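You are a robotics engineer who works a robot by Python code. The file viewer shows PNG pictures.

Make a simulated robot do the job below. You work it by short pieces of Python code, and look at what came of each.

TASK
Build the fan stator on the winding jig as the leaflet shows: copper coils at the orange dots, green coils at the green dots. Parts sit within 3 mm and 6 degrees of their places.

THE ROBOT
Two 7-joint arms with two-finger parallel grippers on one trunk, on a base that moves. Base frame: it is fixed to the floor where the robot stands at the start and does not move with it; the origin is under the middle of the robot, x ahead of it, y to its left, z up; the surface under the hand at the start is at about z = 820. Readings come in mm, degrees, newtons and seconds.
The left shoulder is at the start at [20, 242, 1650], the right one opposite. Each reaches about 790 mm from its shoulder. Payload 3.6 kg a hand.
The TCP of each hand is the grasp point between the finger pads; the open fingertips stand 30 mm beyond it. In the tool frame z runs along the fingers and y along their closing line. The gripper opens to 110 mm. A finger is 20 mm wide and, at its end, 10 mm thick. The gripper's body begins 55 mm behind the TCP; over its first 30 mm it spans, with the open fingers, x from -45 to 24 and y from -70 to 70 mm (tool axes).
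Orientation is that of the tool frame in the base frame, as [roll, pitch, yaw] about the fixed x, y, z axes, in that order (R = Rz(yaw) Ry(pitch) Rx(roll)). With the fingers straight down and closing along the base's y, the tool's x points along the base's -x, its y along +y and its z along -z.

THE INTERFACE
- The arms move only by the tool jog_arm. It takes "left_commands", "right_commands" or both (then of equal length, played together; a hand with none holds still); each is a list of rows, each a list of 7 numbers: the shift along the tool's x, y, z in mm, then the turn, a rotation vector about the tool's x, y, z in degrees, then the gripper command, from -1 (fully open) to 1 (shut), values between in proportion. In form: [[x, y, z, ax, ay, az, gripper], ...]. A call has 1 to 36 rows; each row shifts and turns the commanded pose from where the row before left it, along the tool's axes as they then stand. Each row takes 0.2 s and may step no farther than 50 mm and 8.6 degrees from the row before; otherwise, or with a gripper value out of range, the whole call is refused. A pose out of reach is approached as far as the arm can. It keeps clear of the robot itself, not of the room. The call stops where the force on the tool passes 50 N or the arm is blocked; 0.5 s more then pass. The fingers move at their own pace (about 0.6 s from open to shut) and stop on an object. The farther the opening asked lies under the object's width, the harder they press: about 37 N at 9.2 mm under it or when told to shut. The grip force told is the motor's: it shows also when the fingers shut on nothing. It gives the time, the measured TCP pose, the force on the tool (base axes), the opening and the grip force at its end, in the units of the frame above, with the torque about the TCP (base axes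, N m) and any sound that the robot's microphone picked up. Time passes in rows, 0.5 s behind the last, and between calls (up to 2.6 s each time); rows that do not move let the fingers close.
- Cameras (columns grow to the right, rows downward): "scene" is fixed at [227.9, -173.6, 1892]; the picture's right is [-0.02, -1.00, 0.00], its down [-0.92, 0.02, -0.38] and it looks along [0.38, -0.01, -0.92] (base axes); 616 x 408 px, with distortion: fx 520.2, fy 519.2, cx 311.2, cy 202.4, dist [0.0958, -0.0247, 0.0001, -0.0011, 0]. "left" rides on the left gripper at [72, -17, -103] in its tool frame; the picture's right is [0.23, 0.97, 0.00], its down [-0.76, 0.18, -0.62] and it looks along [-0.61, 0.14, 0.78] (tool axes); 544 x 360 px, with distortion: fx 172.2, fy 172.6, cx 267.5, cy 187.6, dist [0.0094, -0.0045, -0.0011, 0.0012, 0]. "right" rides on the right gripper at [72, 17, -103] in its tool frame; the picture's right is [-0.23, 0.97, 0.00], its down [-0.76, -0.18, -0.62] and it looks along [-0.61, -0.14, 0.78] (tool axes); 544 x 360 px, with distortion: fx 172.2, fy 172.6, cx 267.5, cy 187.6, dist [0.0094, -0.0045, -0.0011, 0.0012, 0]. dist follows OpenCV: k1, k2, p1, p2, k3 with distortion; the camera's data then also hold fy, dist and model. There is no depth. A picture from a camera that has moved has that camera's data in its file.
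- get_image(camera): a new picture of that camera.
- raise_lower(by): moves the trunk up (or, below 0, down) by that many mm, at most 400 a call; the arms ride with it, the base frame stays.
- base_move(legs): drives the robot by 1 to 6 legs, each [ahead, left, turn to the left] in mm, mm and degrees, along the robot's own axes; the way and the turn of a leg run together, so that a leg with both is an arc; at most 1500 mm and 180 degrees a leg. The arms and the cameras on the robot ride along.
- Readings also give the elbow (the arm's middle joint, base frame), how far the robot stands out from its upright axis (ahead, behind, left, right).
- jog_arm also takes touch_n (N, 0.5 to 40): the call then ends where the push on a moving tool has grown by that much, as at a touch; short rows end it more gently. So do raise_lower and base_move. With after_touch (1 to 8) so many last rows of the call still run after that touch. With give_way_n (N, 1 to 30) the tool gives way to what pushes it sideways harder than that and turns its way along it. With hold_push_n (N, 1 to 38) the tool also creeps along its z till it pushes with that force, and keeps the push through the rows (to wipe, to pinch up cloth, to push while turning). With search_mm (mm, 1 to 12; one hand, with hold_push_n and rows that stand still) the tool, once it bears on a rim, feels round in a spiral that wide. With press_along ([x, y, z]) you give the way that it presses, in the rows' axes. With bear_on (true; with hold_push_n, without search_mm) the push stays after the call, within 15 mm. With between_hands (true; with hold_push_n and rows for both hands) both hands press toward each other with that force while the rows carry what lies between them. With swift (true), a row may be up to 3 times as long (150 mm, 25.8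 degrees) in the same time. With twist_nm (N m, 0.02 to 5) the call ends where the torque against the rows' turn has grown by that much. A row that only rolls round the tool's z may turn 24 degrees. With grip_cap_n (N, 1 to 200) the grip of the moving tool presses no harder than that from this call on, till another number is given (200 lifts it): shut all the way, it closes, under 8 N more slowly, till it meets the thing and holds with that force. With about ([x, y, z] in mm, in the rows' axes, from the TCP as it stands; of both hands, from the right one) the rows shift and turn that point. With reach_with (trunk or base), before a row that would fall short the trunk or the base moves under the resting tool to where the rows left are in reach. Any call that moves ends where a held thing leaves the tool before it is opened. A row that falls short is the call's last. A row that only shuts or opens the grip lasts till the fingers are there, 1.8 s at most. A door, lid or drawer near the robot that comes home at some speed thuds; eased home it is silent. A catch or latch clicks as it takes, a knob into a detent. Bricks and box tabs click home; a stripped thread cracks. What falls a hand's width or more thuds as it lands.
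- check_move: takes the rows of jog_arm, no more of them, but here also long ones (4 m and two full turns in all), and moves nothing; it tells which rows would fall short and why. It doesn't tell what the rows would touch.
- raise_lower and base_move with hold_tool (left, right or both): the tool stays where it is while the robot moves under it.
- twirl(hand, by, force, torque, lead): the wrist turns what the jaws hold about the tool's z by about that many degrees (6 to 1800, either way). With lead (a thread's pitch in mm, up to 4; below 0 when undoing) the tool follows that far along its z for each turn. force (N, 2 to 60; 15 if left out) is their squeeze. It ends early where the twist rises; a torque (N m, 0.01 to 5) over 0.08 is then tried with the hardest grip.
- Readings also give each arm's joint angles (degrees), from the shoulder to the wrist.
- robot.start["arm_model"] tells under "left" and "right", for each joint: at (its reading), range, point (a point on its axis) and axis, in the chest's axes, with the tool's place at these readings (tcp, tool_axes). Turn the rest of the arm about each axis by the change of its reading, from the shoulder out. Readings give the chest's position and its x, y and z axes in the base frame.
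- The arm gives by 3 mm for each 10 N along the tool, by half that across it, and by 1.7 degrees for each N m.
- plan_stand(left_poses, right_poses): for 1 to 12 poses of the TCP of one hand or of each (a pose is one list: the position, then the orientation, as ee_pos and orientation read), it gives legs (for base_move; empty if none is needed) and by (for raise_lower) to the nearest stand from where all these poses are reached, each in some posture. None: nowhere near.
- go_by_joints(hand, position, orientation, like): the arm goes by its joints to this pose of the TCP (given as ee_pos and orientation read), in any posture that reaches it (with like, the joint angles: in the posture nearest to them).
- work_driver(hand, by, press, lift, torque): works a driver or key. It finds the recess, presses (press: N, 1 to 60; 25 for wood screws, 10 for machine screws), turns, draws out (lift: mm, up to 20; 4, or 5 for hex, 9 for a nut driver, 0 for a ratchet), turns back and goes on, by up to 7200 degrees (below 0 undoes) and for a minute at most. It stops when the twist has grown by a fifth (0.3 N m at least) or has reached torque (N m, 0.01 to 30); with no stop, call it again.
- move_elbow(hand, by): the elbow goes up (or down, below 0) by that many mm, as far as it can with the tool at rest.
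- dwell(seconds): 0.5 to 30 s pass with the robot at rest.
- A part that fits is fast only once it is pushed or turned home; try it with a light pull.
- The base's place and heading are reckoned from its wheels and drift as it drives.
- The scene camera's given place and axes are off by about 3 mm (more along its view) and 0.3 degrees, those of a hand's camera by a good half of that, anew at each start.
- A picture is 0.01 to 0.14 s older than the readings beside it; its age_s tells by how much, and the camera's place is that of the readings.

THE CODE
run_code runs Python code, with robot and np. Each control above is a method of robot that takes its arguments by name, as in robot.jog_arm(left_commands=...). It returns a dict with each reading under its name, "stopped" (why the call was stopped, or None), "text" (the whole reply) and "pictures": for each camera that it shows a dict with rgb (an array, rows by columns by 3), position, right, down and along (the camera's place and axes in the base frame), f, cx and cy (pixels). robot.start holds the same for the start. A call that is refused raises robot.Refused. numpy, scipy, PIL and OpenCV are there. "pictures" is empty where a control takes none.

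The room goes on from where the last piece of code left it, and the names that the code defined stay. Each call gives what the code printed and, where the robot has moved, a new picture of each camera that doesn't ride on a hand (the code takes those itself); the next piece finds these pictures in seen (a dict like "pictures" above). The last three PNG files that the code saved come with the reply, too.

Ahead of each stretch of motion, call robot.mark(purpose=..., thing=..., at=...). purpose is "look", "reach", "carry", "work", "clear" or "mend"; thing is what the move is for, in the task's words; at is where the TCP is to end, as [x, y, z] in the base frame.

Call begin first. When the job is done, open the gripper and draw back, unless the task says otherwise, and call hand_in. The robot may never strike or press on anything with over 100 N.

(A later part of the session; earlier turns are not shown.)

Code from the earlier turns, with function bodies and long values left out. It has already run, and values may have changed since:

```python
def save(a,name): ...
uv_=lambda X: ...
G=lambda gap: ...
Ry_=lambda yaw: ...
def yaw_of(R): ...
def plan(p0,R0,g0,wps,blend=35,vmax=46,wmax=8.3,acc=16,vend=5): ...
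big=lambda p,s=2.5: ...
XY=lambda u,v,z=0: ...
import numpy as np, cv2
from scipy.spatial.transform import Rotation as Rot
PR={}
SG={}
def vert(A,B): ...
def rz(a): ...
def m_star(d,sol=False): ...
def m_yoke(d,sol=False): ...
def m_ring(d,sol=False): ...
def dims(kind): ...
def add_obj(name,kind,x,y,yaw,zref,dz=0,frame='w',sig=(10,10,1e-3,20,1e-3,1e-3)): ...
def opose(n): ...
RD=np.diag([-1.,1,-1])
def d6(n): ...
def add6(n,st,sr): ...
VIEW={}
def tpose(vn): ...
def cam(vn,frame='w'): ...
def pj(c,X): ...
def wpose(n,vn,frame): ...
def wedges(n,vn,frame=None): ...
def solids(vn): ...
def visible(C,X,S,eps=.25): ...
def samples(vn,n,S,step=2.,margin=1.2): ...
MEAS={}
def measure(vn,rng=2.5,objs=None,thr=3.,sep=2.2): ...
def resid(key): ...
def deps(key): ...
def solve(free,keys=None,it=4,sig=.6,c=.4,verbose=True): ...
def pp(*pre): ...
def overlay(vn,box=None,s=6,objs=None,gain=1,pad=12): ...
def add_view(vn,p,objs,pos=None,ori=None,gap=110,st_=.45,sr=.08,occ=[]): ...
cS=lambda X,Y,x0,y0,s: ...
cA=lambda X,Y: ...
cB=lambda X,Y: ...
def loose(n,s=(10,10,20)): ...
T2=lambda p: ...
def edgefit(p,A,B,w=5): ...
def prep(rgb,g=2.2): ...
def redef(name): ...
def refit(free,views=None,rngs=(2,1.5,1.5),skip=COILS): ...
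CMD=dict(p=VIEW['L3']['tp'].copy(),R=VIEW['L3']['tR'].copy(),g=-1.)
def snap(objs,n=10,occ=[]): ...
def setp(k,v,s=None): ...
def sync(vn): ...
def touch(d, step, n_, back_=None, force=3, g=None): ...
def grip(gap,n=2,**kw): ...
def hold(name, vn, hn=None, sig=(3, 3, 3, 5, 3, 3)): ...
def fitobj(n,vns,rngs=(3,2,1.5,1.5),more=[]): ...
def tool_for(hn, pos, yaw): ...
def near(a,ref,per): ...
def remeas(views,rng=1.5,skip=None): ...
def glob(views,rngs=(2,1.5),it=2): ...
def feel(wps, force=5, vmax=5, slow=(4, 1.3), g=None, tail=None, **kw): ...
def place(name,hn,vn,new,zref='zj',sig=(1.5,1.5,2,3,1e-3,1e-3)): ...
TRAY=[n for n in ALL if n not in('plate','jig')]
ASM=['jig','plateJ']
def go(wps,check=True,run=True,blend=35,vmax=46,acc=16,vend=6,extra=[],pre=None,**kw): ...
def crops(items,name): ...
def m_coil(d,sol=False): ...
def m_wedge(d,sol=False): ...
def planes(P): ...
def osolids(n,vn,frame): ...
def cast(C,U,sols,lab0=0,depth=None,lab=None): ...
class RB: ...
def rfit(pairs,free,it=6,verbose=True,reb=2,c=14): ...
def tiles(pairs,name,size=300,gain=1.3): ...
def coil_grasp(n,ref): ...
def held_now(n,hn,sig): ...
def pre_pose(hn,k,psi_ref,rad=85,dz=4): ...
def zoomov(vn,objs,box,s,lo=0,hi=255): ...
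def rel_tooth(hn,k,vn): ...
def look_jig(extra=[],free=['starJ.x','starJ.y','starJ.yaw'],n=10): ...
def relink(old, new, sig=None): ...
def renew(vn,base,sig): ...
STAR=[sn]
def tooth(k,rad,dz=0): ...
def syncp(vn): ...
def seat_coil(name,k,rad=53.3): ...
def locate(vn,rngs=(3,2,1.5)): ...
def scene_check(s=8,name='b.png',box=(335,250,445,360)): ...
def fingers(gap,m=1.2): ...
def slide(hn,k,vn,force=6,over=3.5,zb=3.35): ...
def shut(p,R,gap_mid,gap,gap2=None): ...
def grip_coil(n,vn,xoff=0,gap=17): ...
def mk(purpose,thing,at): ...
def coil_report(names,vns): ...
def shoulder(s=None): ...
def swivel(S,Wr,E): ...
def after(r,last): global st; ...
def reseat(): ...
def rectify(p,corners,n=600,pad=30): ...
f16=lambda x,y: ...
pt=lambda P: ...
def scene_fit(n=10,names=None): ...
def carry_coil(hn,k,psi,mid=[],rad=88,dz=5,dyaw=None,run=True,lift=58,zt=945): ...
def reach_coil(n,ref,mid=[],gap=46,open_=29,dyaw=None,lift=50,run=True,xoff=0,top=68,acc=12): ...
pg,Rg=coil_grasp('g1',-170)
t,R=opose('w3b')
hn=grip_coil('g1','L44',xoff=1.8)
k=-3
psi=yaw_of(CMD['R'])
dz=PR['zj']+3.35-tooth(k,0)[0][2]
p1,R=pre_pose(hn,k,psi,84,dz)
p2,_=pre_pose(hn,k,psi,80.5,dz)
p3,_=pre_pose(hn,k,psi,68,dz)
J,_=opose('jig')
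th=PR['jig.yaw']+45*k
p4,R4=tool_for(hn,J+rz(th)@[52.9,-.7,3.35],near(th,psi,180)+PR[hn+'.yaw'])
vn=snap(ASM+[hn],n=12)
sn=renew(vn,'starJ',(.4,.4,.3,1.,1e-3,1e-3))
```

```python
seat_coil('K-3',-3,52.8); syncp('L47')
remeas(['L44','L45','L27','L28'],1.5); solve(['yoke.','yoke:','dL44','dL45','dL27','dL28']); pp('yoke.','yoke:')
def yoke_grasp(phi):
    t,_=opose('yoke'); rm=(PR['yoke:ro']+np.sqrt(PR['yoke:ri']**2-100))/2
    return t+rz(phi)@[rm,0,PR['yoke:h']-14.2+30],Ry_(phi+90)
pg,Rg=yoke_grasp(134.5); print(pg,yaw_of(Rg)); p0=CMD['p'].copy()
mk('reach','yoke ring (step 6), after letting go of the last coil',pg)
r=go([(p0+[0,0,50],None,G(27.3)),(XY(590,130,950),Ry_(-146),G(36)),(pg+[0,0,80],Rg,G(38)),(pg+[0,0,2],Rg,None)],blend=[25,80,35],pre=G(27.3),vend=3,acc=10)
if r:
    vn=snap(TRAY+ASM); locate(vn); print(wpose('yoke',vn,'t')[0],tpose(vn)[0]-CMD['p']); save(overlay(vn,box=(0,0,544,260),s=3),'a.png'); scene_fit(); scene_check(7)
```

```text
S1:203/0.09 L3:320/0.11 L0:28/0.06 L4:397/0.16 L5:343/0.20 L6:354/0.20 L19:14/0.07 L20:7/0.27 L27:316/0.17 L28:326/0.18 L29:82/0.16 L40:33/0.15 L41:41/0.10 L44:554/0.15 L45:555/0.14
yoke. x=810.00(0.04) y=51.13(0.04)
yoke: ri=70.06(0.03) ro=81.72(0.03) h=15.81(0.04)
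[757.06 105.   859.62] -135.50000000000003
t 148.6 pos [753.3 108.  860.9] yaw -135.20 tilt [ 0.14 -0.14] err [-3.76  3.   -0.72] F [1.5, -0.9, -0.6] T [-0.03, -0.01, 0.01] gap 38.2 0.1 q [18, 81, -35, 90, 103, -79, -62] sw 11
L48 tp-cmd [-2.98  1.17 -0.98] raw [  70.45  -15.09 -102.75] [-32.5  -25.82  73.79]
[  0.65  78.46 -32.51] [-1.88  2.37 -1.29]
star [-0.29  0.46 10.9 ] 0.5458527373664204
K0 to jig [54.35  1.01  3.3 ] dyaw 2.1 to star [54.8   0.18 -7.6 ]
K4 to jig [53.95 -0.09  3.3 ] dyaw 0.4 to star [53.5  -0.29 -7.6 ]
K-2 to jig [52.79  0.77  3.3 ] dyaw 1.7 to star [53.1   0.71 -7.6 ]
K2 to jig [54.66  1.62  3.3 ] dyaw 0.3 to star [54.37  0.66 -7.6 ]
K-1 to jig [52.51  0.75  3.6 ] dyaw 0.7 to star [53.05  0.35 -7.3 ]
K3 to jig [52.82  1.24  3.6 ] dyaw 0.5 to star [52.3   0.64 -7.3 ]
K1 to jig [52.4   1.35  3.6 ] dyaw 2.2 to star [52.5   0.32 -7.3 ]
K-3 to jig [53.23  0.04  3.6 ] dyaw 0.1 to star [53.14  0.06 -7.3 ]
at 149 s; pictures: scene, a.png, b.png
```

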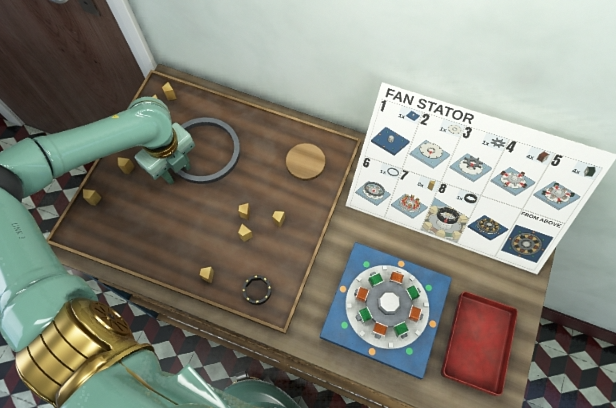

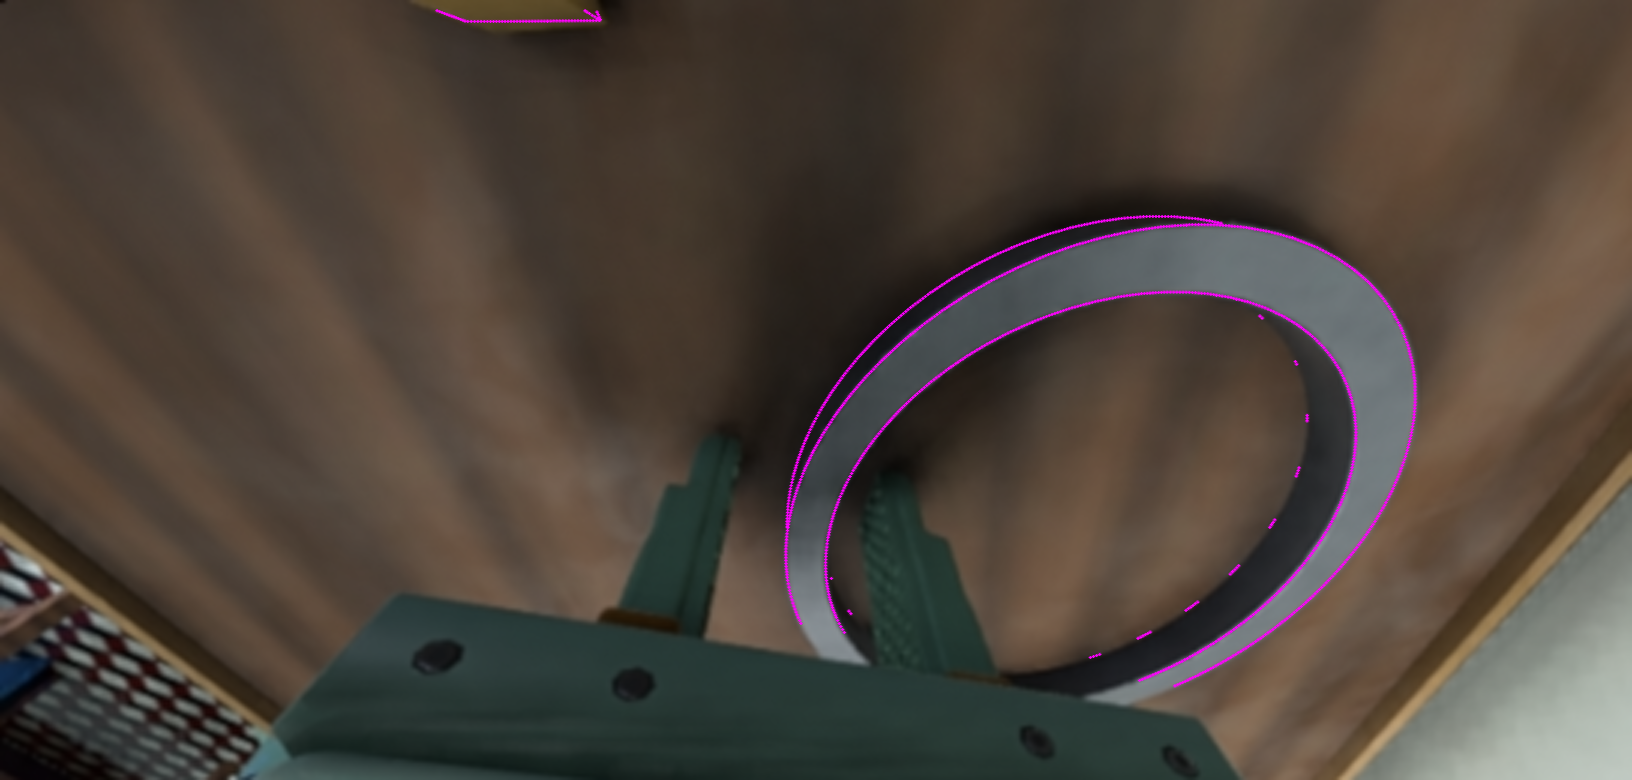

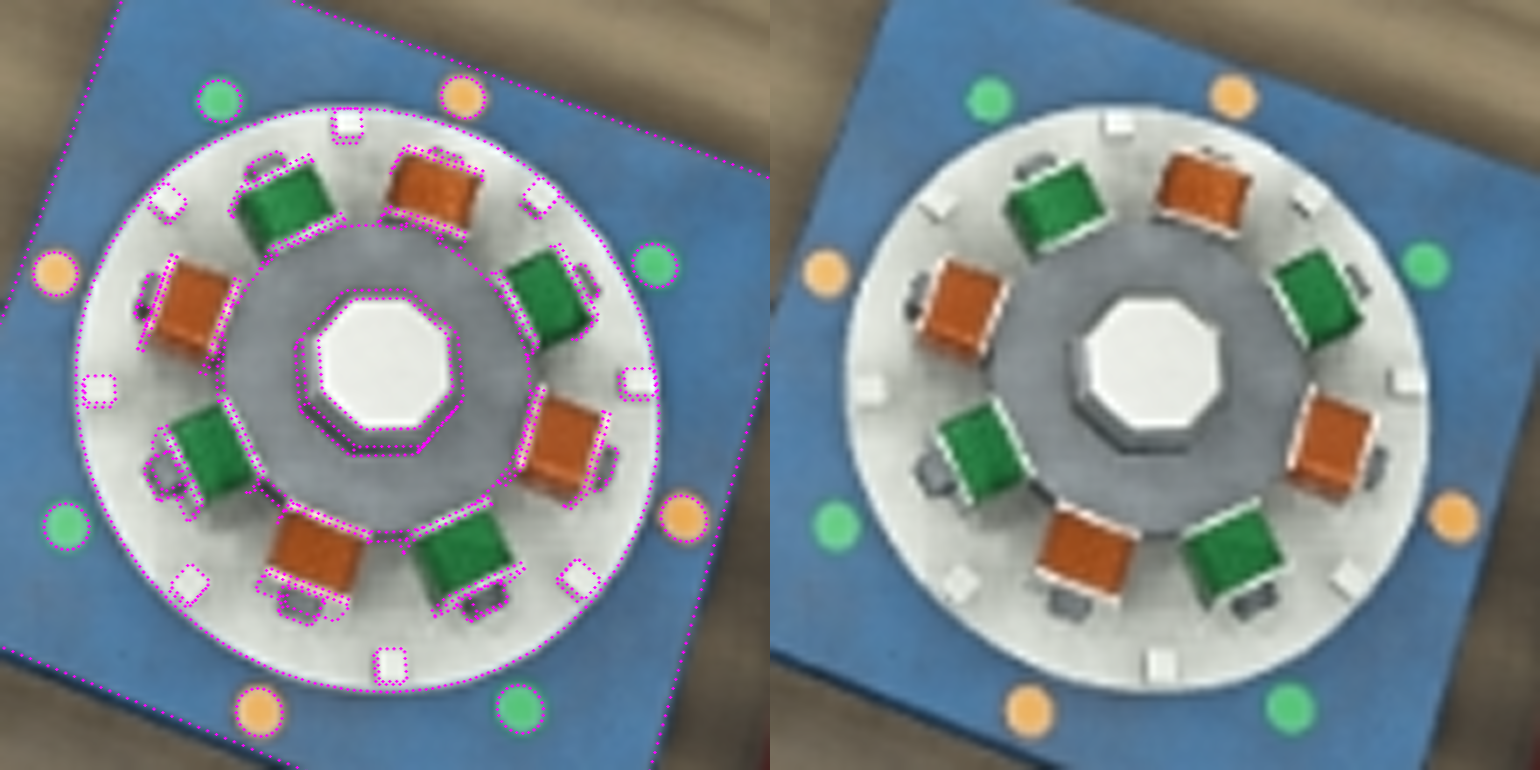

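```python
import inspect
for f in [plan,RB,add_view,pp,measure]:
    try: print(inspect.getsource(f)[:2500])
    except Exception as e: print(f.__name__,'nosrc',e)
save(overlay('L48',box=(0,0,544,360),s=3),'a.png')
save(big(VIEW['L48']['p'],3),'b.png')
print({k:round(v,2) for k,v in PR.items() if ':' in k})
print(tpose('L48'),yoke_grasp(134.5))
```

```text
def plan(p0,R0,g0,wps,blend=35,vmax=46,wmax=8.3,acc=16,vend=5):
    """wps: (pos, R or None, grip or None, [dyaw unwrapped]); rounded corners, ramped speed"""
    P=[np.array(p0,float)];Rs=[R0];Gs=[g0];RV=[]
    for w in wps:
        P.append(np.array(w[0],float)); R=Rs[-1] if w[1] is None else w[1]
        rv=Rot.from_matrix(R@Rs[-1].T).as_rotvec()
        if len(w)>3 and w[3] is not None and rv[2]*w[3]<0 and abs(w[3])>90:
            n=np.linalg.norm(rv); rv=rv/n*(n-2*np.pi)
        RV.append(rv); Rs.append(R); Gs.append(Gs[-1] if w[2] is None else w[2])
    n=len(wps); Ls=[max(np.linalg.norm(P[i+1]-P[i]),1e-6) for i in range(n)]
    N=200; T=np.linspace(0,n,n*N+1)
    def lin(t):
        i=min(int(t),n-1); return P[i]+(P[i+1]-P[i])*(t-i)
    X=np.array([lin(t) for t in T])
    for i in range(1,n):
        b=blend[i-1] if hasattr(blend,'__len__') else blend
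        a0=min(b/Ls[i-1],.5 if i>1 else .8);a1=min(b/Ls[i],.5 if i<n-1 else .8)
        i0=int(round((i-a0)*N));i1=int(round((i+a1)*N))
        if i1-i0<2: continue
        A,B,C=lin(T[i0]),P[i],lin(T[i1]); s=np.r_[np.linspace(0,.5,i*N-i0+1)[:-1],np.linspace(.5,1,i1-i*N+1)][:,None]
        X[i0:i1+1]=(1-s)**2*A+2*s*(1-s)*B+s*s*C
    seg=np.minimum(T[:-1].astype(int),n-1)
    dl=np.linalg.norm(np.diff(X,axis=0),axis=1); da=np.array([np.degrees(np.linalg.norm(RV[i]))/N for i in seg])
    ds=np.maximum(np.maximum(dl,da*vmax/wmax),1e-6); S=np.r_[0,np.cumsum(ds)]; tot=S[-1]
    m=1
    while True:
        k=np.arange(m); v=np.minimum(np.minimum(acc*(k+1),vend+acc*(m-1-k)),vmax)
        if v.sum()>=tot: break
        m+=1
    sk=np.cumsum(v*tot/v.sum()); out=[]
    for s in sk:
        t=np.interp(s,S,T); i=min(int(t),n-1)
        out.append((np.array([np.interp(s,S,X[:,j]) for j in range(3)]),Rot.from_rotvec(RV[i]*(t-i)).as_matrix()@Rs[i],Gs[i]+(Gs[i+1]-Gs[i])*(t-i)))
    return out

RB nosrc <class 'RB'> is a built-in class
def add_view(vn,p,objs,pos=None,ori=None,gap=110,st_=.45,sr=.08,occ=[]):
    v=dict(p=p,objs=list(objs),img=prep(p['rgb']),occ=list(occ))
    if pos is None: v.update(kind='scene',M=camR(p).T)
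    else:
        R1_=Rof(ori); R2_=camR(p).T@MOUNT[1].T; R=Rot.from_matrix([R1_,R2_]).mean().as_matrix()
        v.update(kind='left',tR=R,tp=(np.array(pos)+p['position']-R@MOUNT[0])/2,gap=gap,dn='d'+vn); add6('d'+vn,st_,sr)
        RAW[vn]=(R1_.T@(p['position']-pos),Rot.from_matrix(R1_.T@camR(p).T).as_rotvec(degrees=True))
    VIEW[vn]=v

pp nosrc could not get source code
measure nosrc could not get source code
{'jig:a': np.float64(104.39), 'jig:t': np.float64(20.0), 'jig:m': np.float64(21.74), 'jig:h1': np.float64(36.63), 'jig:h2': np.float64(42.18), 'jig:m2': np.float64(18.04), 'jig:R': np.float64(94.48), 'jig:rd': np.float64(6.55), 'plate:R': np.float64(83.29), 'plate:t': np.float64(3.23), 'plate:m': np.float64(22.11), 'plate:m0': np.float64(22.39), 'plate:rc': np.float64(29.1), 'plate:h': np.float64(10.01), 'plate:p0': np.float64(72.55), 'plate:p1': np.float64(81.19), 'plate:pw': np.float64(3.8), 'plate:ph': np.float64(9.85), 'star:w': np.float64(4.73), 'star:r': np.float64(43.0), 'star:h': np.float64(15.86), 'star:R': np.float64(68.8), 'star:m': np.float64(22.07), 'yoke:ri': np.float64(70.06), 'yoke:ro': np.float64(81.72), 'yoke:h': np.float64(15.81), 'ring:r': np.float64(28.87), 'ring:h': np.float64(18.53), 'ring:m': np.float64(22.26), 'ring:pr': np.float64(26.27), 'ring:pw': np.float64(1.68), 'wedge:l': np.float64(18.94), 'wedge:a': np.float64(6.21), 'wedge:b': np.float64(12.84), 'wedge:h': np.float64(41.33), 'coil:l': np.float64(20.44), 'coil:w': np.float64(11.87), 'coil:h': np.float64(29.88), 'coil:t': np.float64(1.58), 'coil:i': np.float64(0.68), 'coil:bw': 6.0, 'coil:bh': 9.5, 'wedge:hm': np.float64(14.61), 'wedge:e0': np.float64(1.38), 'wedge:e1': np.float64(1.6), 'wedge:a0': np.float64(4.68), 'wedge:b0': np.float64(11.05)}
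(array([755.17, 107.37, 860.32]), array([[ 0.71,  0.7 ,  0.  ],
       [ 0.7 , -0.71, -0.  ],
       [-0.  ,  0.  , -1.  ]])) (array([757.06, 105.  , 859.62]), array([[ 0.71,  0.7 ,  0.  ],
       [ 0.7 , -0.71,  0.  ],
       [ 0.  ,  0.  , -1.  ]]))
at 149 s; pictures: a.png, b.png
```

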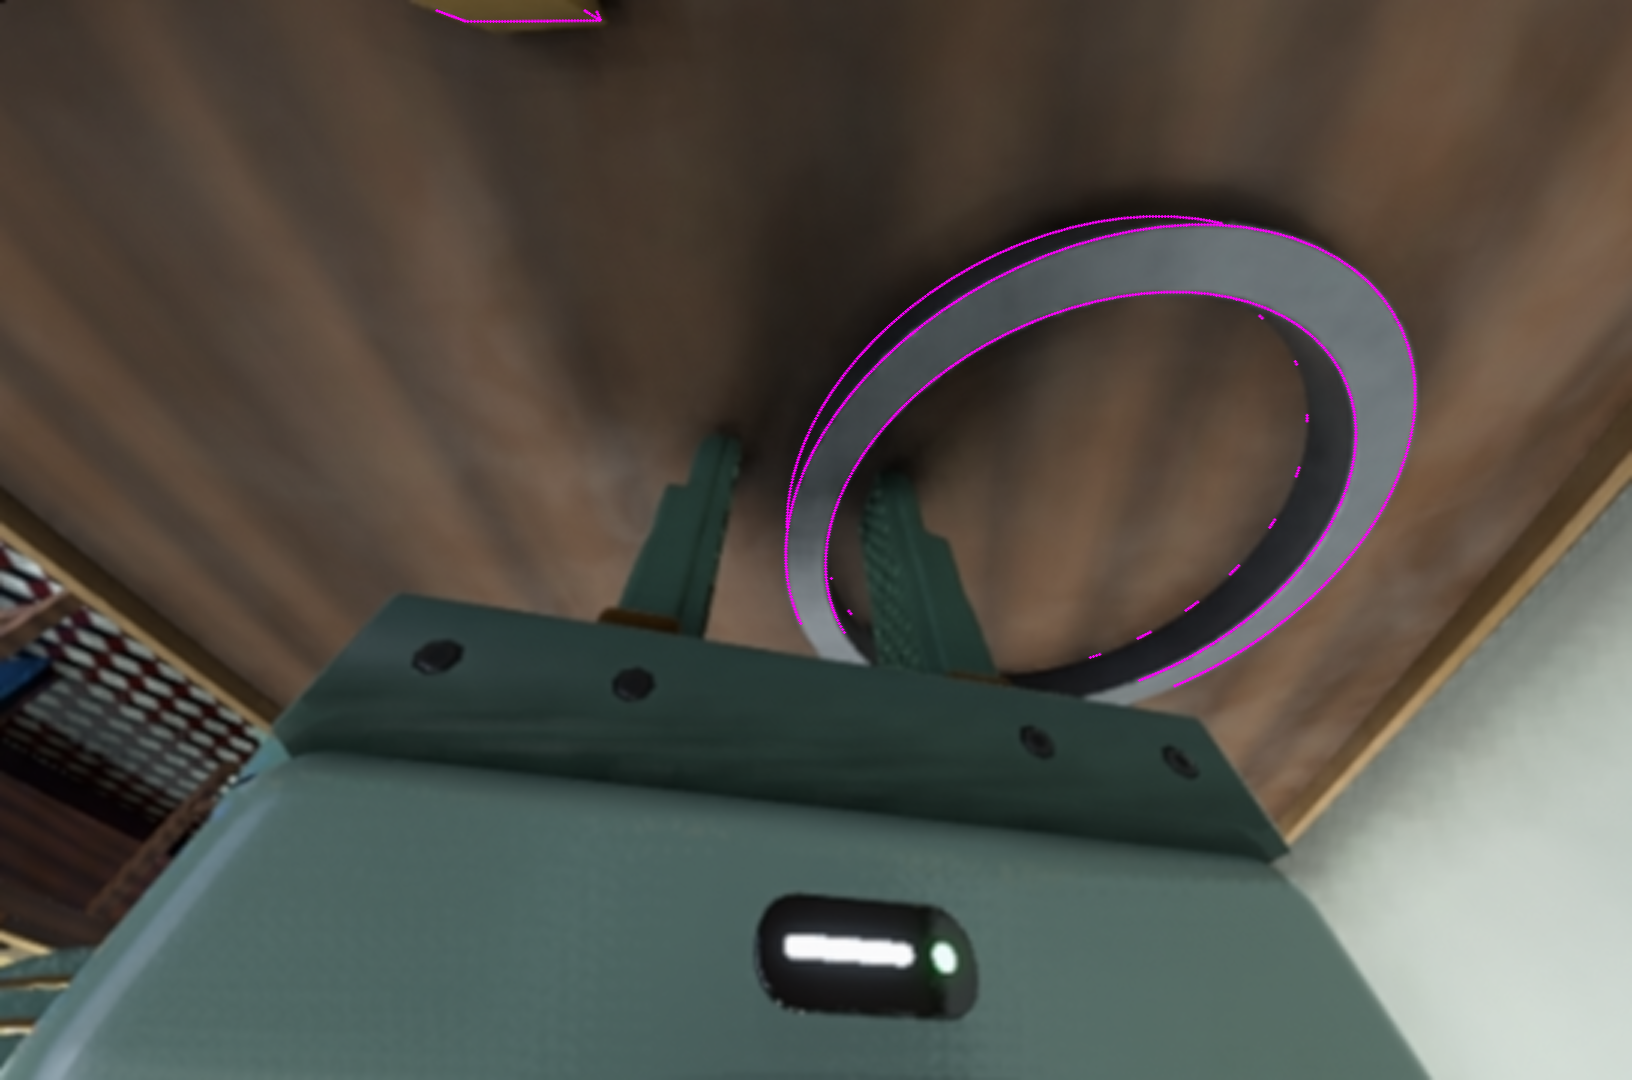

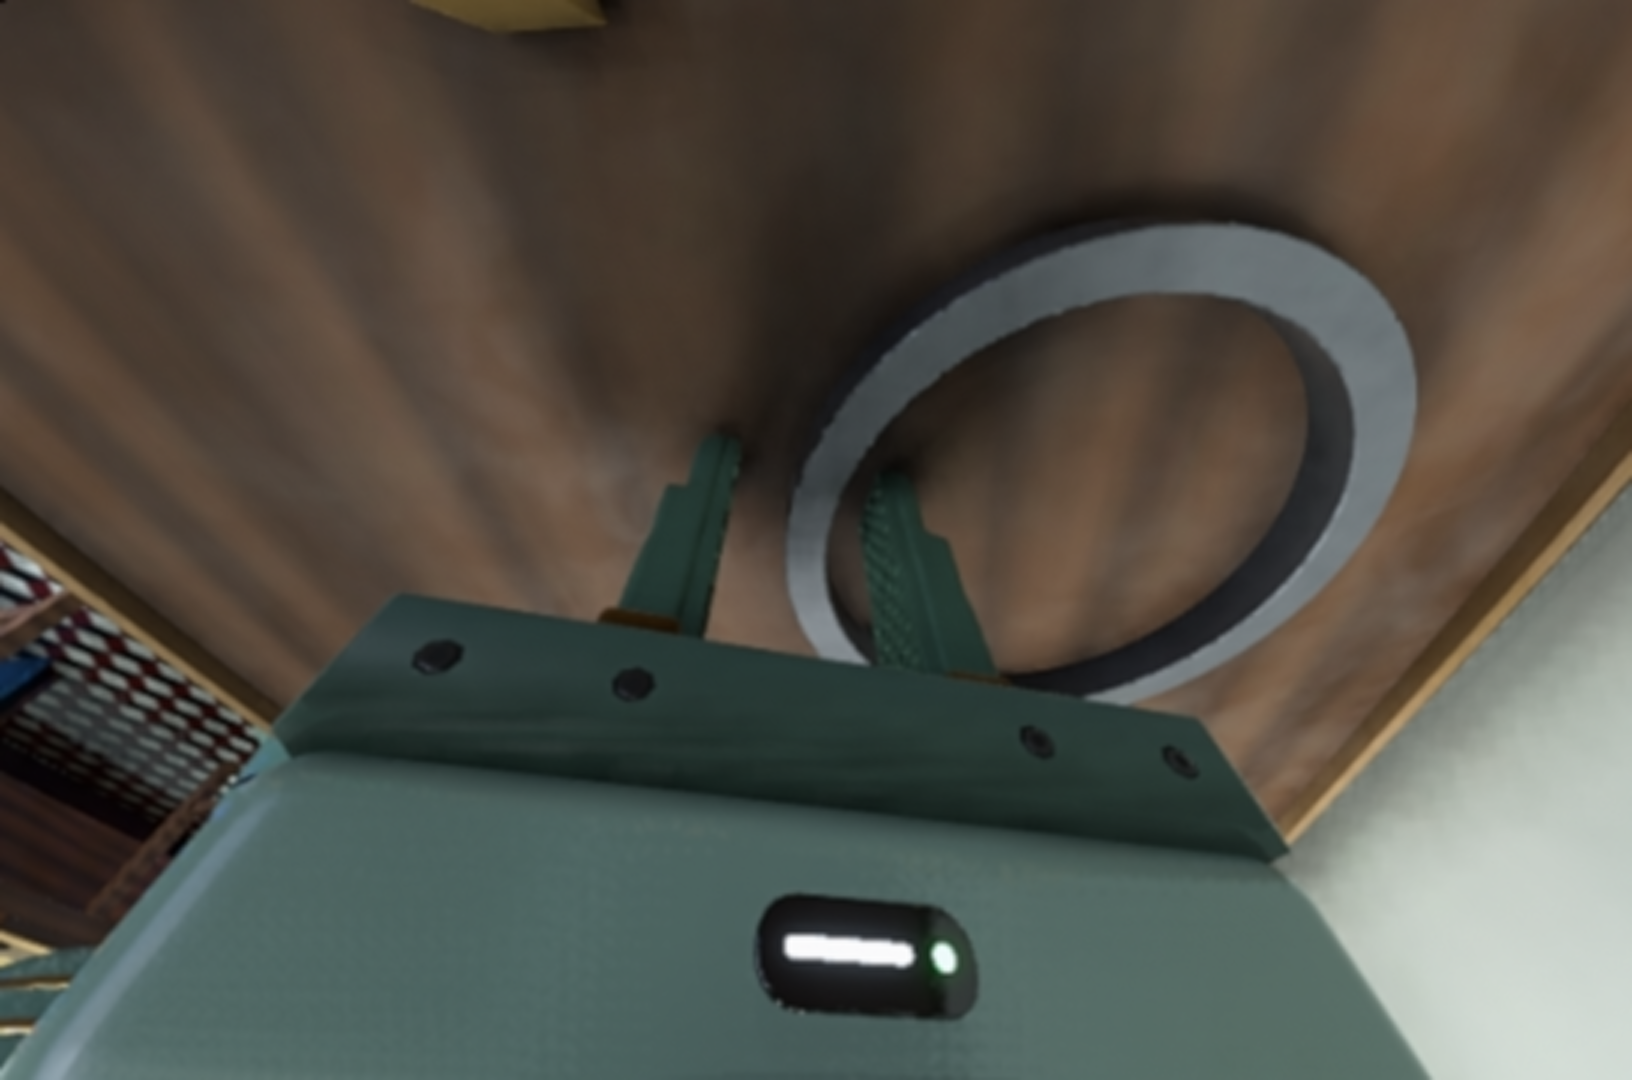

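```python
syncp('L48'); pg,Rg=yoke_grasp(134.5)
mk('reach','yoke ring',pg)
r=shut(pg,Rg,30,0,gap2=19)
vn=snap(TRAY+ASM,n=12); locate(vn); print(tpose(vn)[0],wpose('yoke',vn,'t')[0])
save(overlay(vn,box=(200,40,500,260),s=5),'a.png')
```

```text
t 149.7 pos [756.3 105.1 860. ] yaw -135.10 tilt [ 0.14 -0.14] err [-0.76  0.1   0.38] F [-1.2, 0.7, 0.4] T [-0.02, 0.0, 0.09] gap 12.0 36.4 q [19, 80, -35, 89, 102, -80, -62] sw 10
L49 tp-cmd [-0.65 -1.6   0.5 ] raw [  69.76  -16.24 -103.46] [-32.58 -25.89  73.78]
[756.88 104.67 859.75] [  0.17  75.34 -31.94]
at 150 s; pictures: scene, a.png
```

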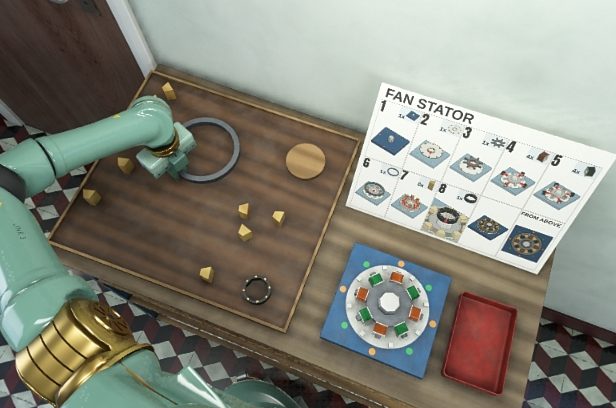

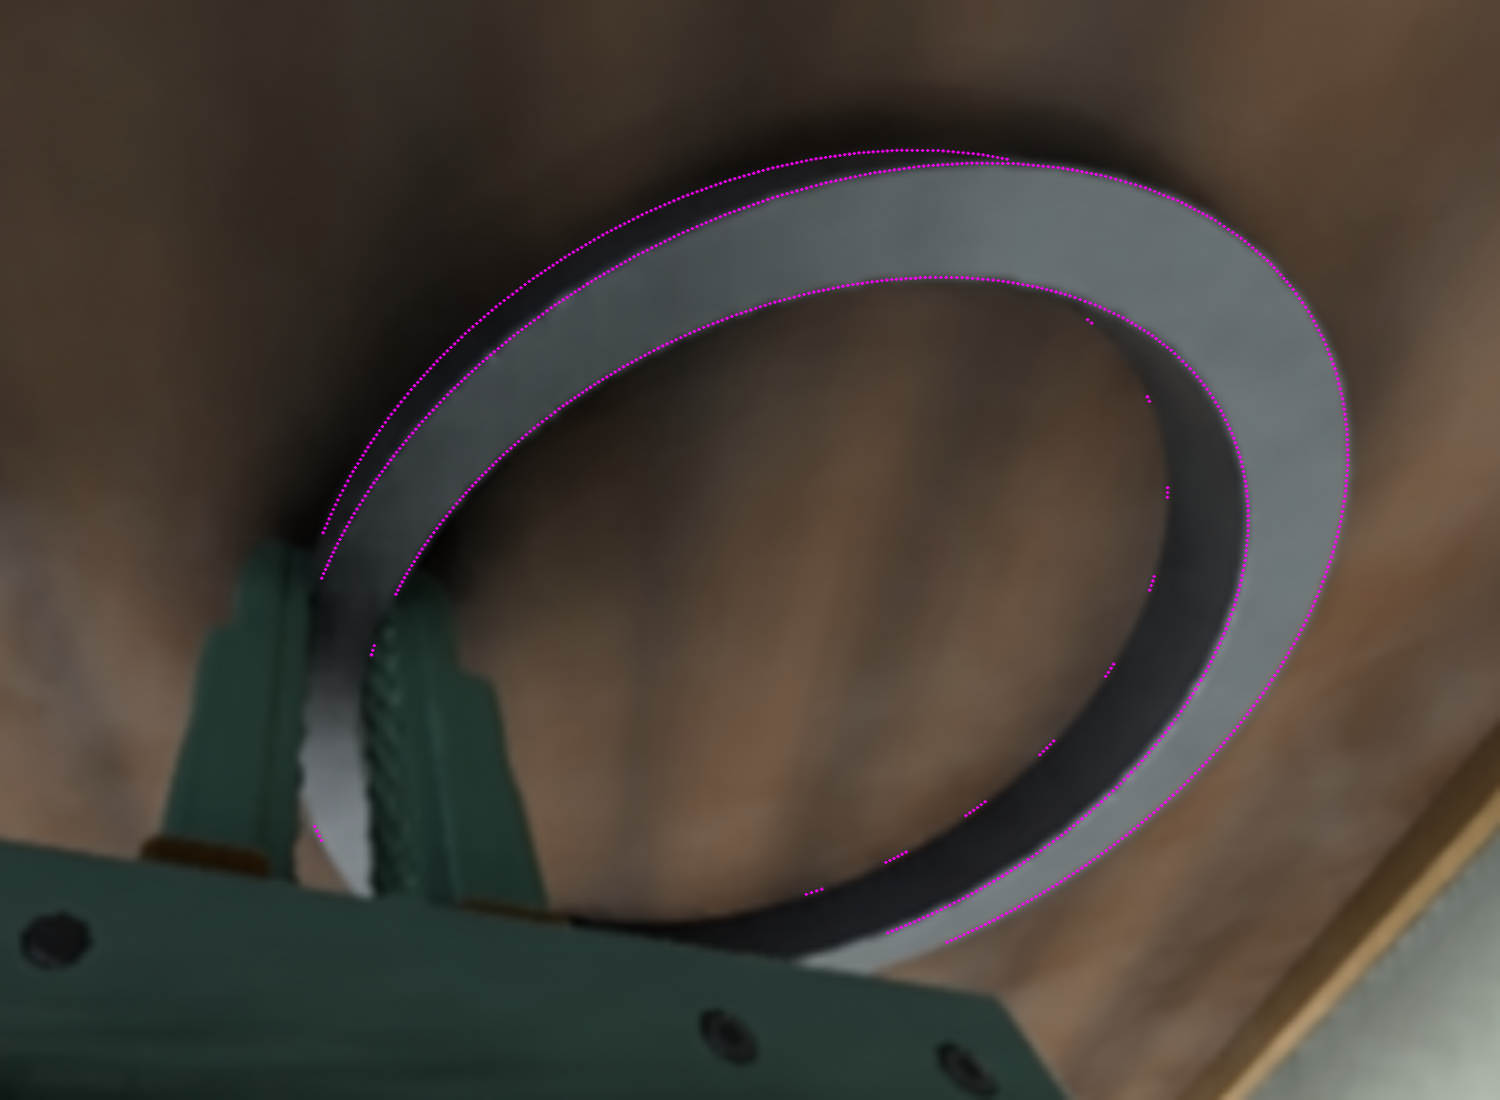

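```python
vg=vn; syncp(vg); hn=hold('yoke',vg,sig=(2,2,4,1e-3,5,5))
J,_=opose('jig'); mk('carry','yoke ring',J+rz(134.5)@[75.4,0,41.7])
r=go([(CMD['p']+[0,0,30],None,None)],acc=4,vend=5,vmax=12)
TRAY.remove('yoke'); vn=snap(TRAY+ASM+[hn],n=12); 
save(overlay(vn,box=(200,40,500,260),s=5),'a.png'); pp(hn+'.'); print({k:SG[k] for k in SG if k.startswith(hn)})
```

```text
t 151.2 pos [755.  104.7 890.7] yaw -135.20 tilt [-0.56  0.43] err [-1.88  0.03  0.95] F [0.7, -0.7, -7.3] T [0.36, 0.38, 0.02] gap 12.1 37.1 q [20, 84, -34, 92, 107, -84, -59] sw 10
L50 tp-cmd [-1.15 -1.3   0.47] raw [  70.98  -15.86 -102.44] [-32.44 -25.73  73.84]
yokeH. x=0.17(0.00) y=75.34(0.00) z=-31.94(0.00) rx=0.00(0.00) ry=0.00(0.00)
{'yokeH.x': (0.1665970159876281, 2), 'yokeH.y': (75.33560892490661, 2), 'yokeH.z': (-31.943612895010993, 4), 'yokeH.yaw': (134.16551772715857, 0.001), 'yokeH.rx': (0.0, 5), 'yokeH.ry': (0.0, 5)}
at 151 s; pictures: scene, a.png
```

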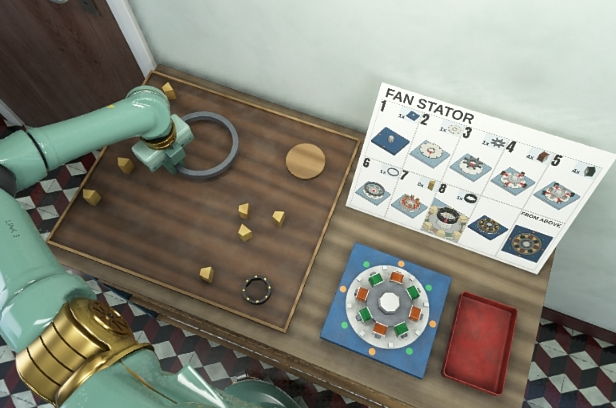

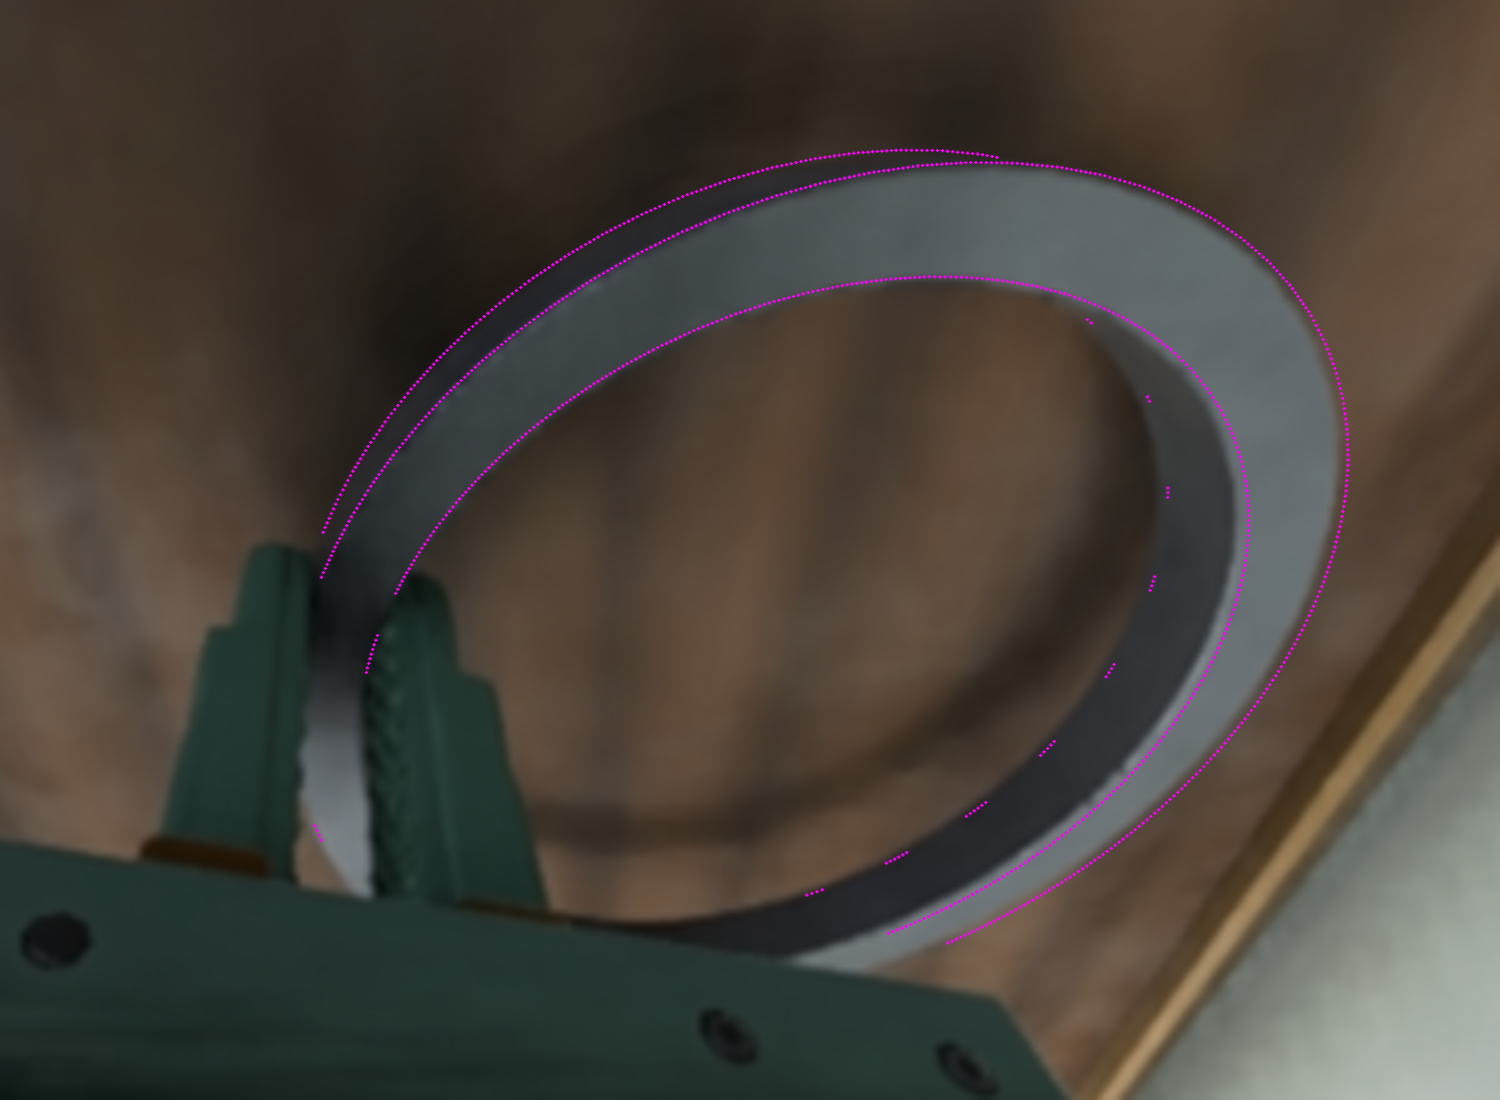

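```python
fitobj(hn,[vn],rngs=(4,3,2,1.5,1.5)); locate(vn)
t,R=opose(hn); print(t,R[:,2]*57.3); t,R=wpose(hn,vn,'w'); print('world',t,R[:,2]*57.3, tpose(vn))
save(overlay(vn,box=(200,40,500,260),s=5),'a.png')
print(opose(STAR[0]),PR['jig.yaw'])
for n in TRAY: print(n,opose(n)[0],PR[n+'.yaw'],uv_(opose(n)[0]))
```

```text
yokeH [('L50', 407, 0.23)] yokeH. x=0.69(0.04) y=75.26(0.25) z=-33.09(0.31) rx=0.50(0.12) ry=0.18(0.14)
[  0.69  75.26 -33.09] [ 0.23  0.48 57.3 ]
world [808.38  50.34 856.29] [ 0.69 -0.98 57.29] (array([756.17, 103.98, 890.3 ]), array([[ 0.71,  0.7 , -0.01],
       [ 0.7 , -0.71,  0.01],
       [-0.  , -0.01, -1.  ]]))
(array([ 436.44, -333.09,  854.64]), array([[ 0.92,  0.39,  0.  ],
       [-0.39,  0.92,  0.  ],
       [ 0.  ,  0.  ,  1.  ]])) -23.505961821545274
w1 [958.1  135.27 828.  ] -60.84940035573758 [833.4  491.63 828.  ]
w2 [924.38 162.01 828.  ] 44.597943159424645 [792.02 503.42 828.  ]
w3b [767.72 218.04 828.  ] -10.313460697171816 [625.84 495.24 828.  ]
w4 [693.73 281.76 828.  ] -10.281112663773422 [533.09 525.79 828.  ]
w5 [648.85 -44.57 828.  ] -97.0003491497687 [616.51 207.13 828.  ]
w6 [ 630.4  -117.08  828.  ] -115.58669782417768 [627.21 133.08 828.  ]
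w7 [598.26 -45.73 828.  ] -41.77736803145005 [570.22 186.7  828.  ]
w8 [512.92  29.84 828.  ] -100.20104635125706 [462.46 223.85 828.  ]
ring [480.36 -71.59 828.  ] 26.39434192207698 [471.19 117.69 828.  ]
at 151 s; pictures: a.png
```

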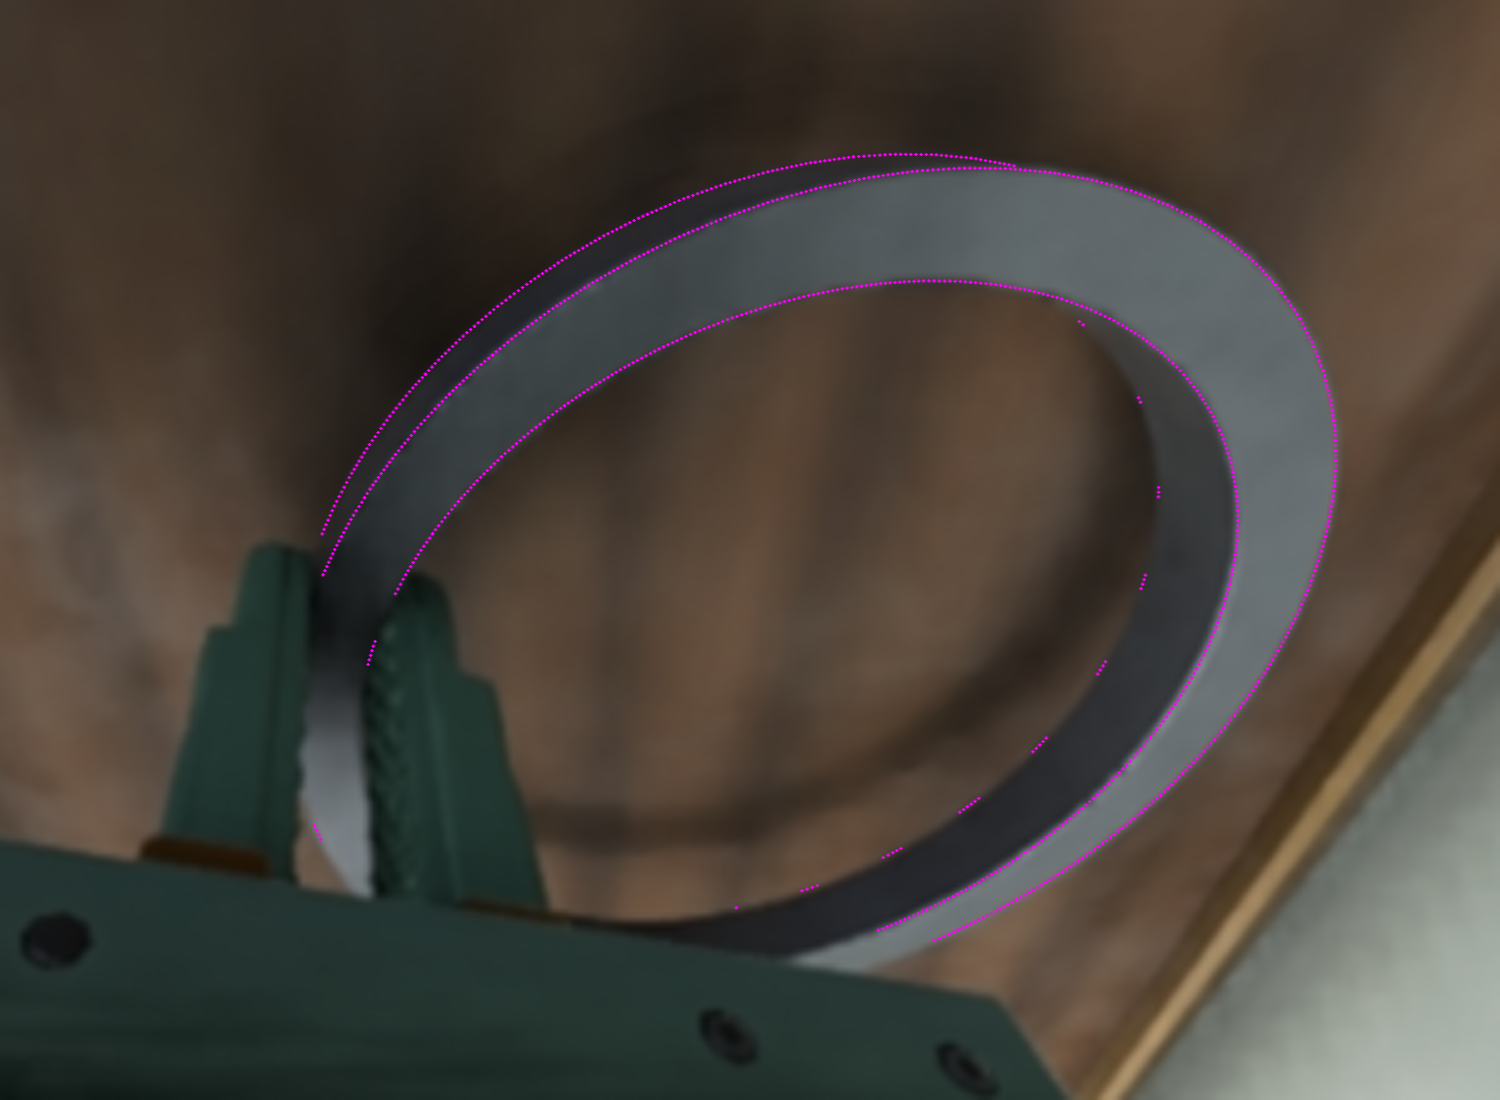

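```python
def level_R(hn,vn,Rc,psi):
    # commanded orientation that levels the held part, given its tilt as seen with commanded orientation Rc
    t,R=wpose(hn,vn,'w'); z=R[:,2]; A=Rot.from_rotvec(np.cross(z,[0,0,1])).as_matrix()
    Ra=A@tpose(vn)[1]; B=rz(psi-yaw_of(Ra)); return B@A@Rc, B@Ra
Rc,Ra=level_R(hn,vn,CMD['R'],-135.5)
S0=opose(STAR[0])[0]; tgt=np.r_[S0[:2],PR['zj']+38.5]
p=tgt-Ra@RD.T@opose(hn)[0]; print(p,yaw_of(Rc),Rc[:,2]*57.3)
syncp(vn); p0=CMD['p'].copy()
W=[([*p0[:2],942],None,None),([*p[:2],950],Rc,None),(p,Rc,None)]
r=go(W,blend=[30,20],vend=3,acc=8,vmax=42,extra=[[0,0,0,0,0,0,CMD['g']]])
vn=snap(ASM+[hn],n=12); locate(vn); fitobj(hn,[vn]); 
sn=renew(vn,'starJ',(.4,.4,.3,1.,1e-3,1e-3)); STAR[0]=sn; setp(sn+'.z',10.9,.2)
for rng in(2,1.5): remeas([vn],rng); solve(['d'+vn,sn+'.'],verbose=False)
pp(sn+'.'); t,R=wpose(hn,vn,'w'); print('ring-star',t-opose(sn)[0],R[:,2]*57.3,tpose(vn)[0],yaw_of(tpose(vn)[1]),{o:len(MEAS[(vn,o)]['t']) for o in VIEW[vn]['objs'] if (vn,o) in MEAS})
save(overlay(vn,box=(200,40,500,260),s=5),'a.png')
```

```text
[ 384.08 -278.64  914.69] -135.76434246072128 [  0.69  -0.98 -57.29]
t 155.5 pos [ 384.6 -278.7  915.1] yaw -135.70 tilt [ 0.69 -1.  ] err [ 0.52 -0.06  0.41] F [0.2, 0.0, -7.0] T [0.36, 0.37, 0.0] gap 12.1 36.5 q [58, 15, -72, 107, 104, -133, 40] sw -34
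L51 tp-cmd [ 1.52 -1.29 -0.18] raw [  71.7   -15.58 -102.  ] [-32.5  -25.93  73.78]
yokeH [('L51', 436, 0.24)] yokeH. x=0.52(0.04) y=75.26(0.18) z=-33.76(0.27) rx=0.95(0.10) ry=1.01(0.15)
starJL51. x=436.46(0.15) y=-332.84(0.16) z=10.87(0.18) yaw=-22.85(0.27)
ring-star [ 2.49 -1.2  27.93] [ 0.42  0.01 57.3 ] [ 386.42 -279.26  914.85] -135.69198349543376 {'jig': 360, 'plateJ': 151, 'starJL51': 80, 'yokeH': 436}
at 156 s; pictures: scene, a.png
```

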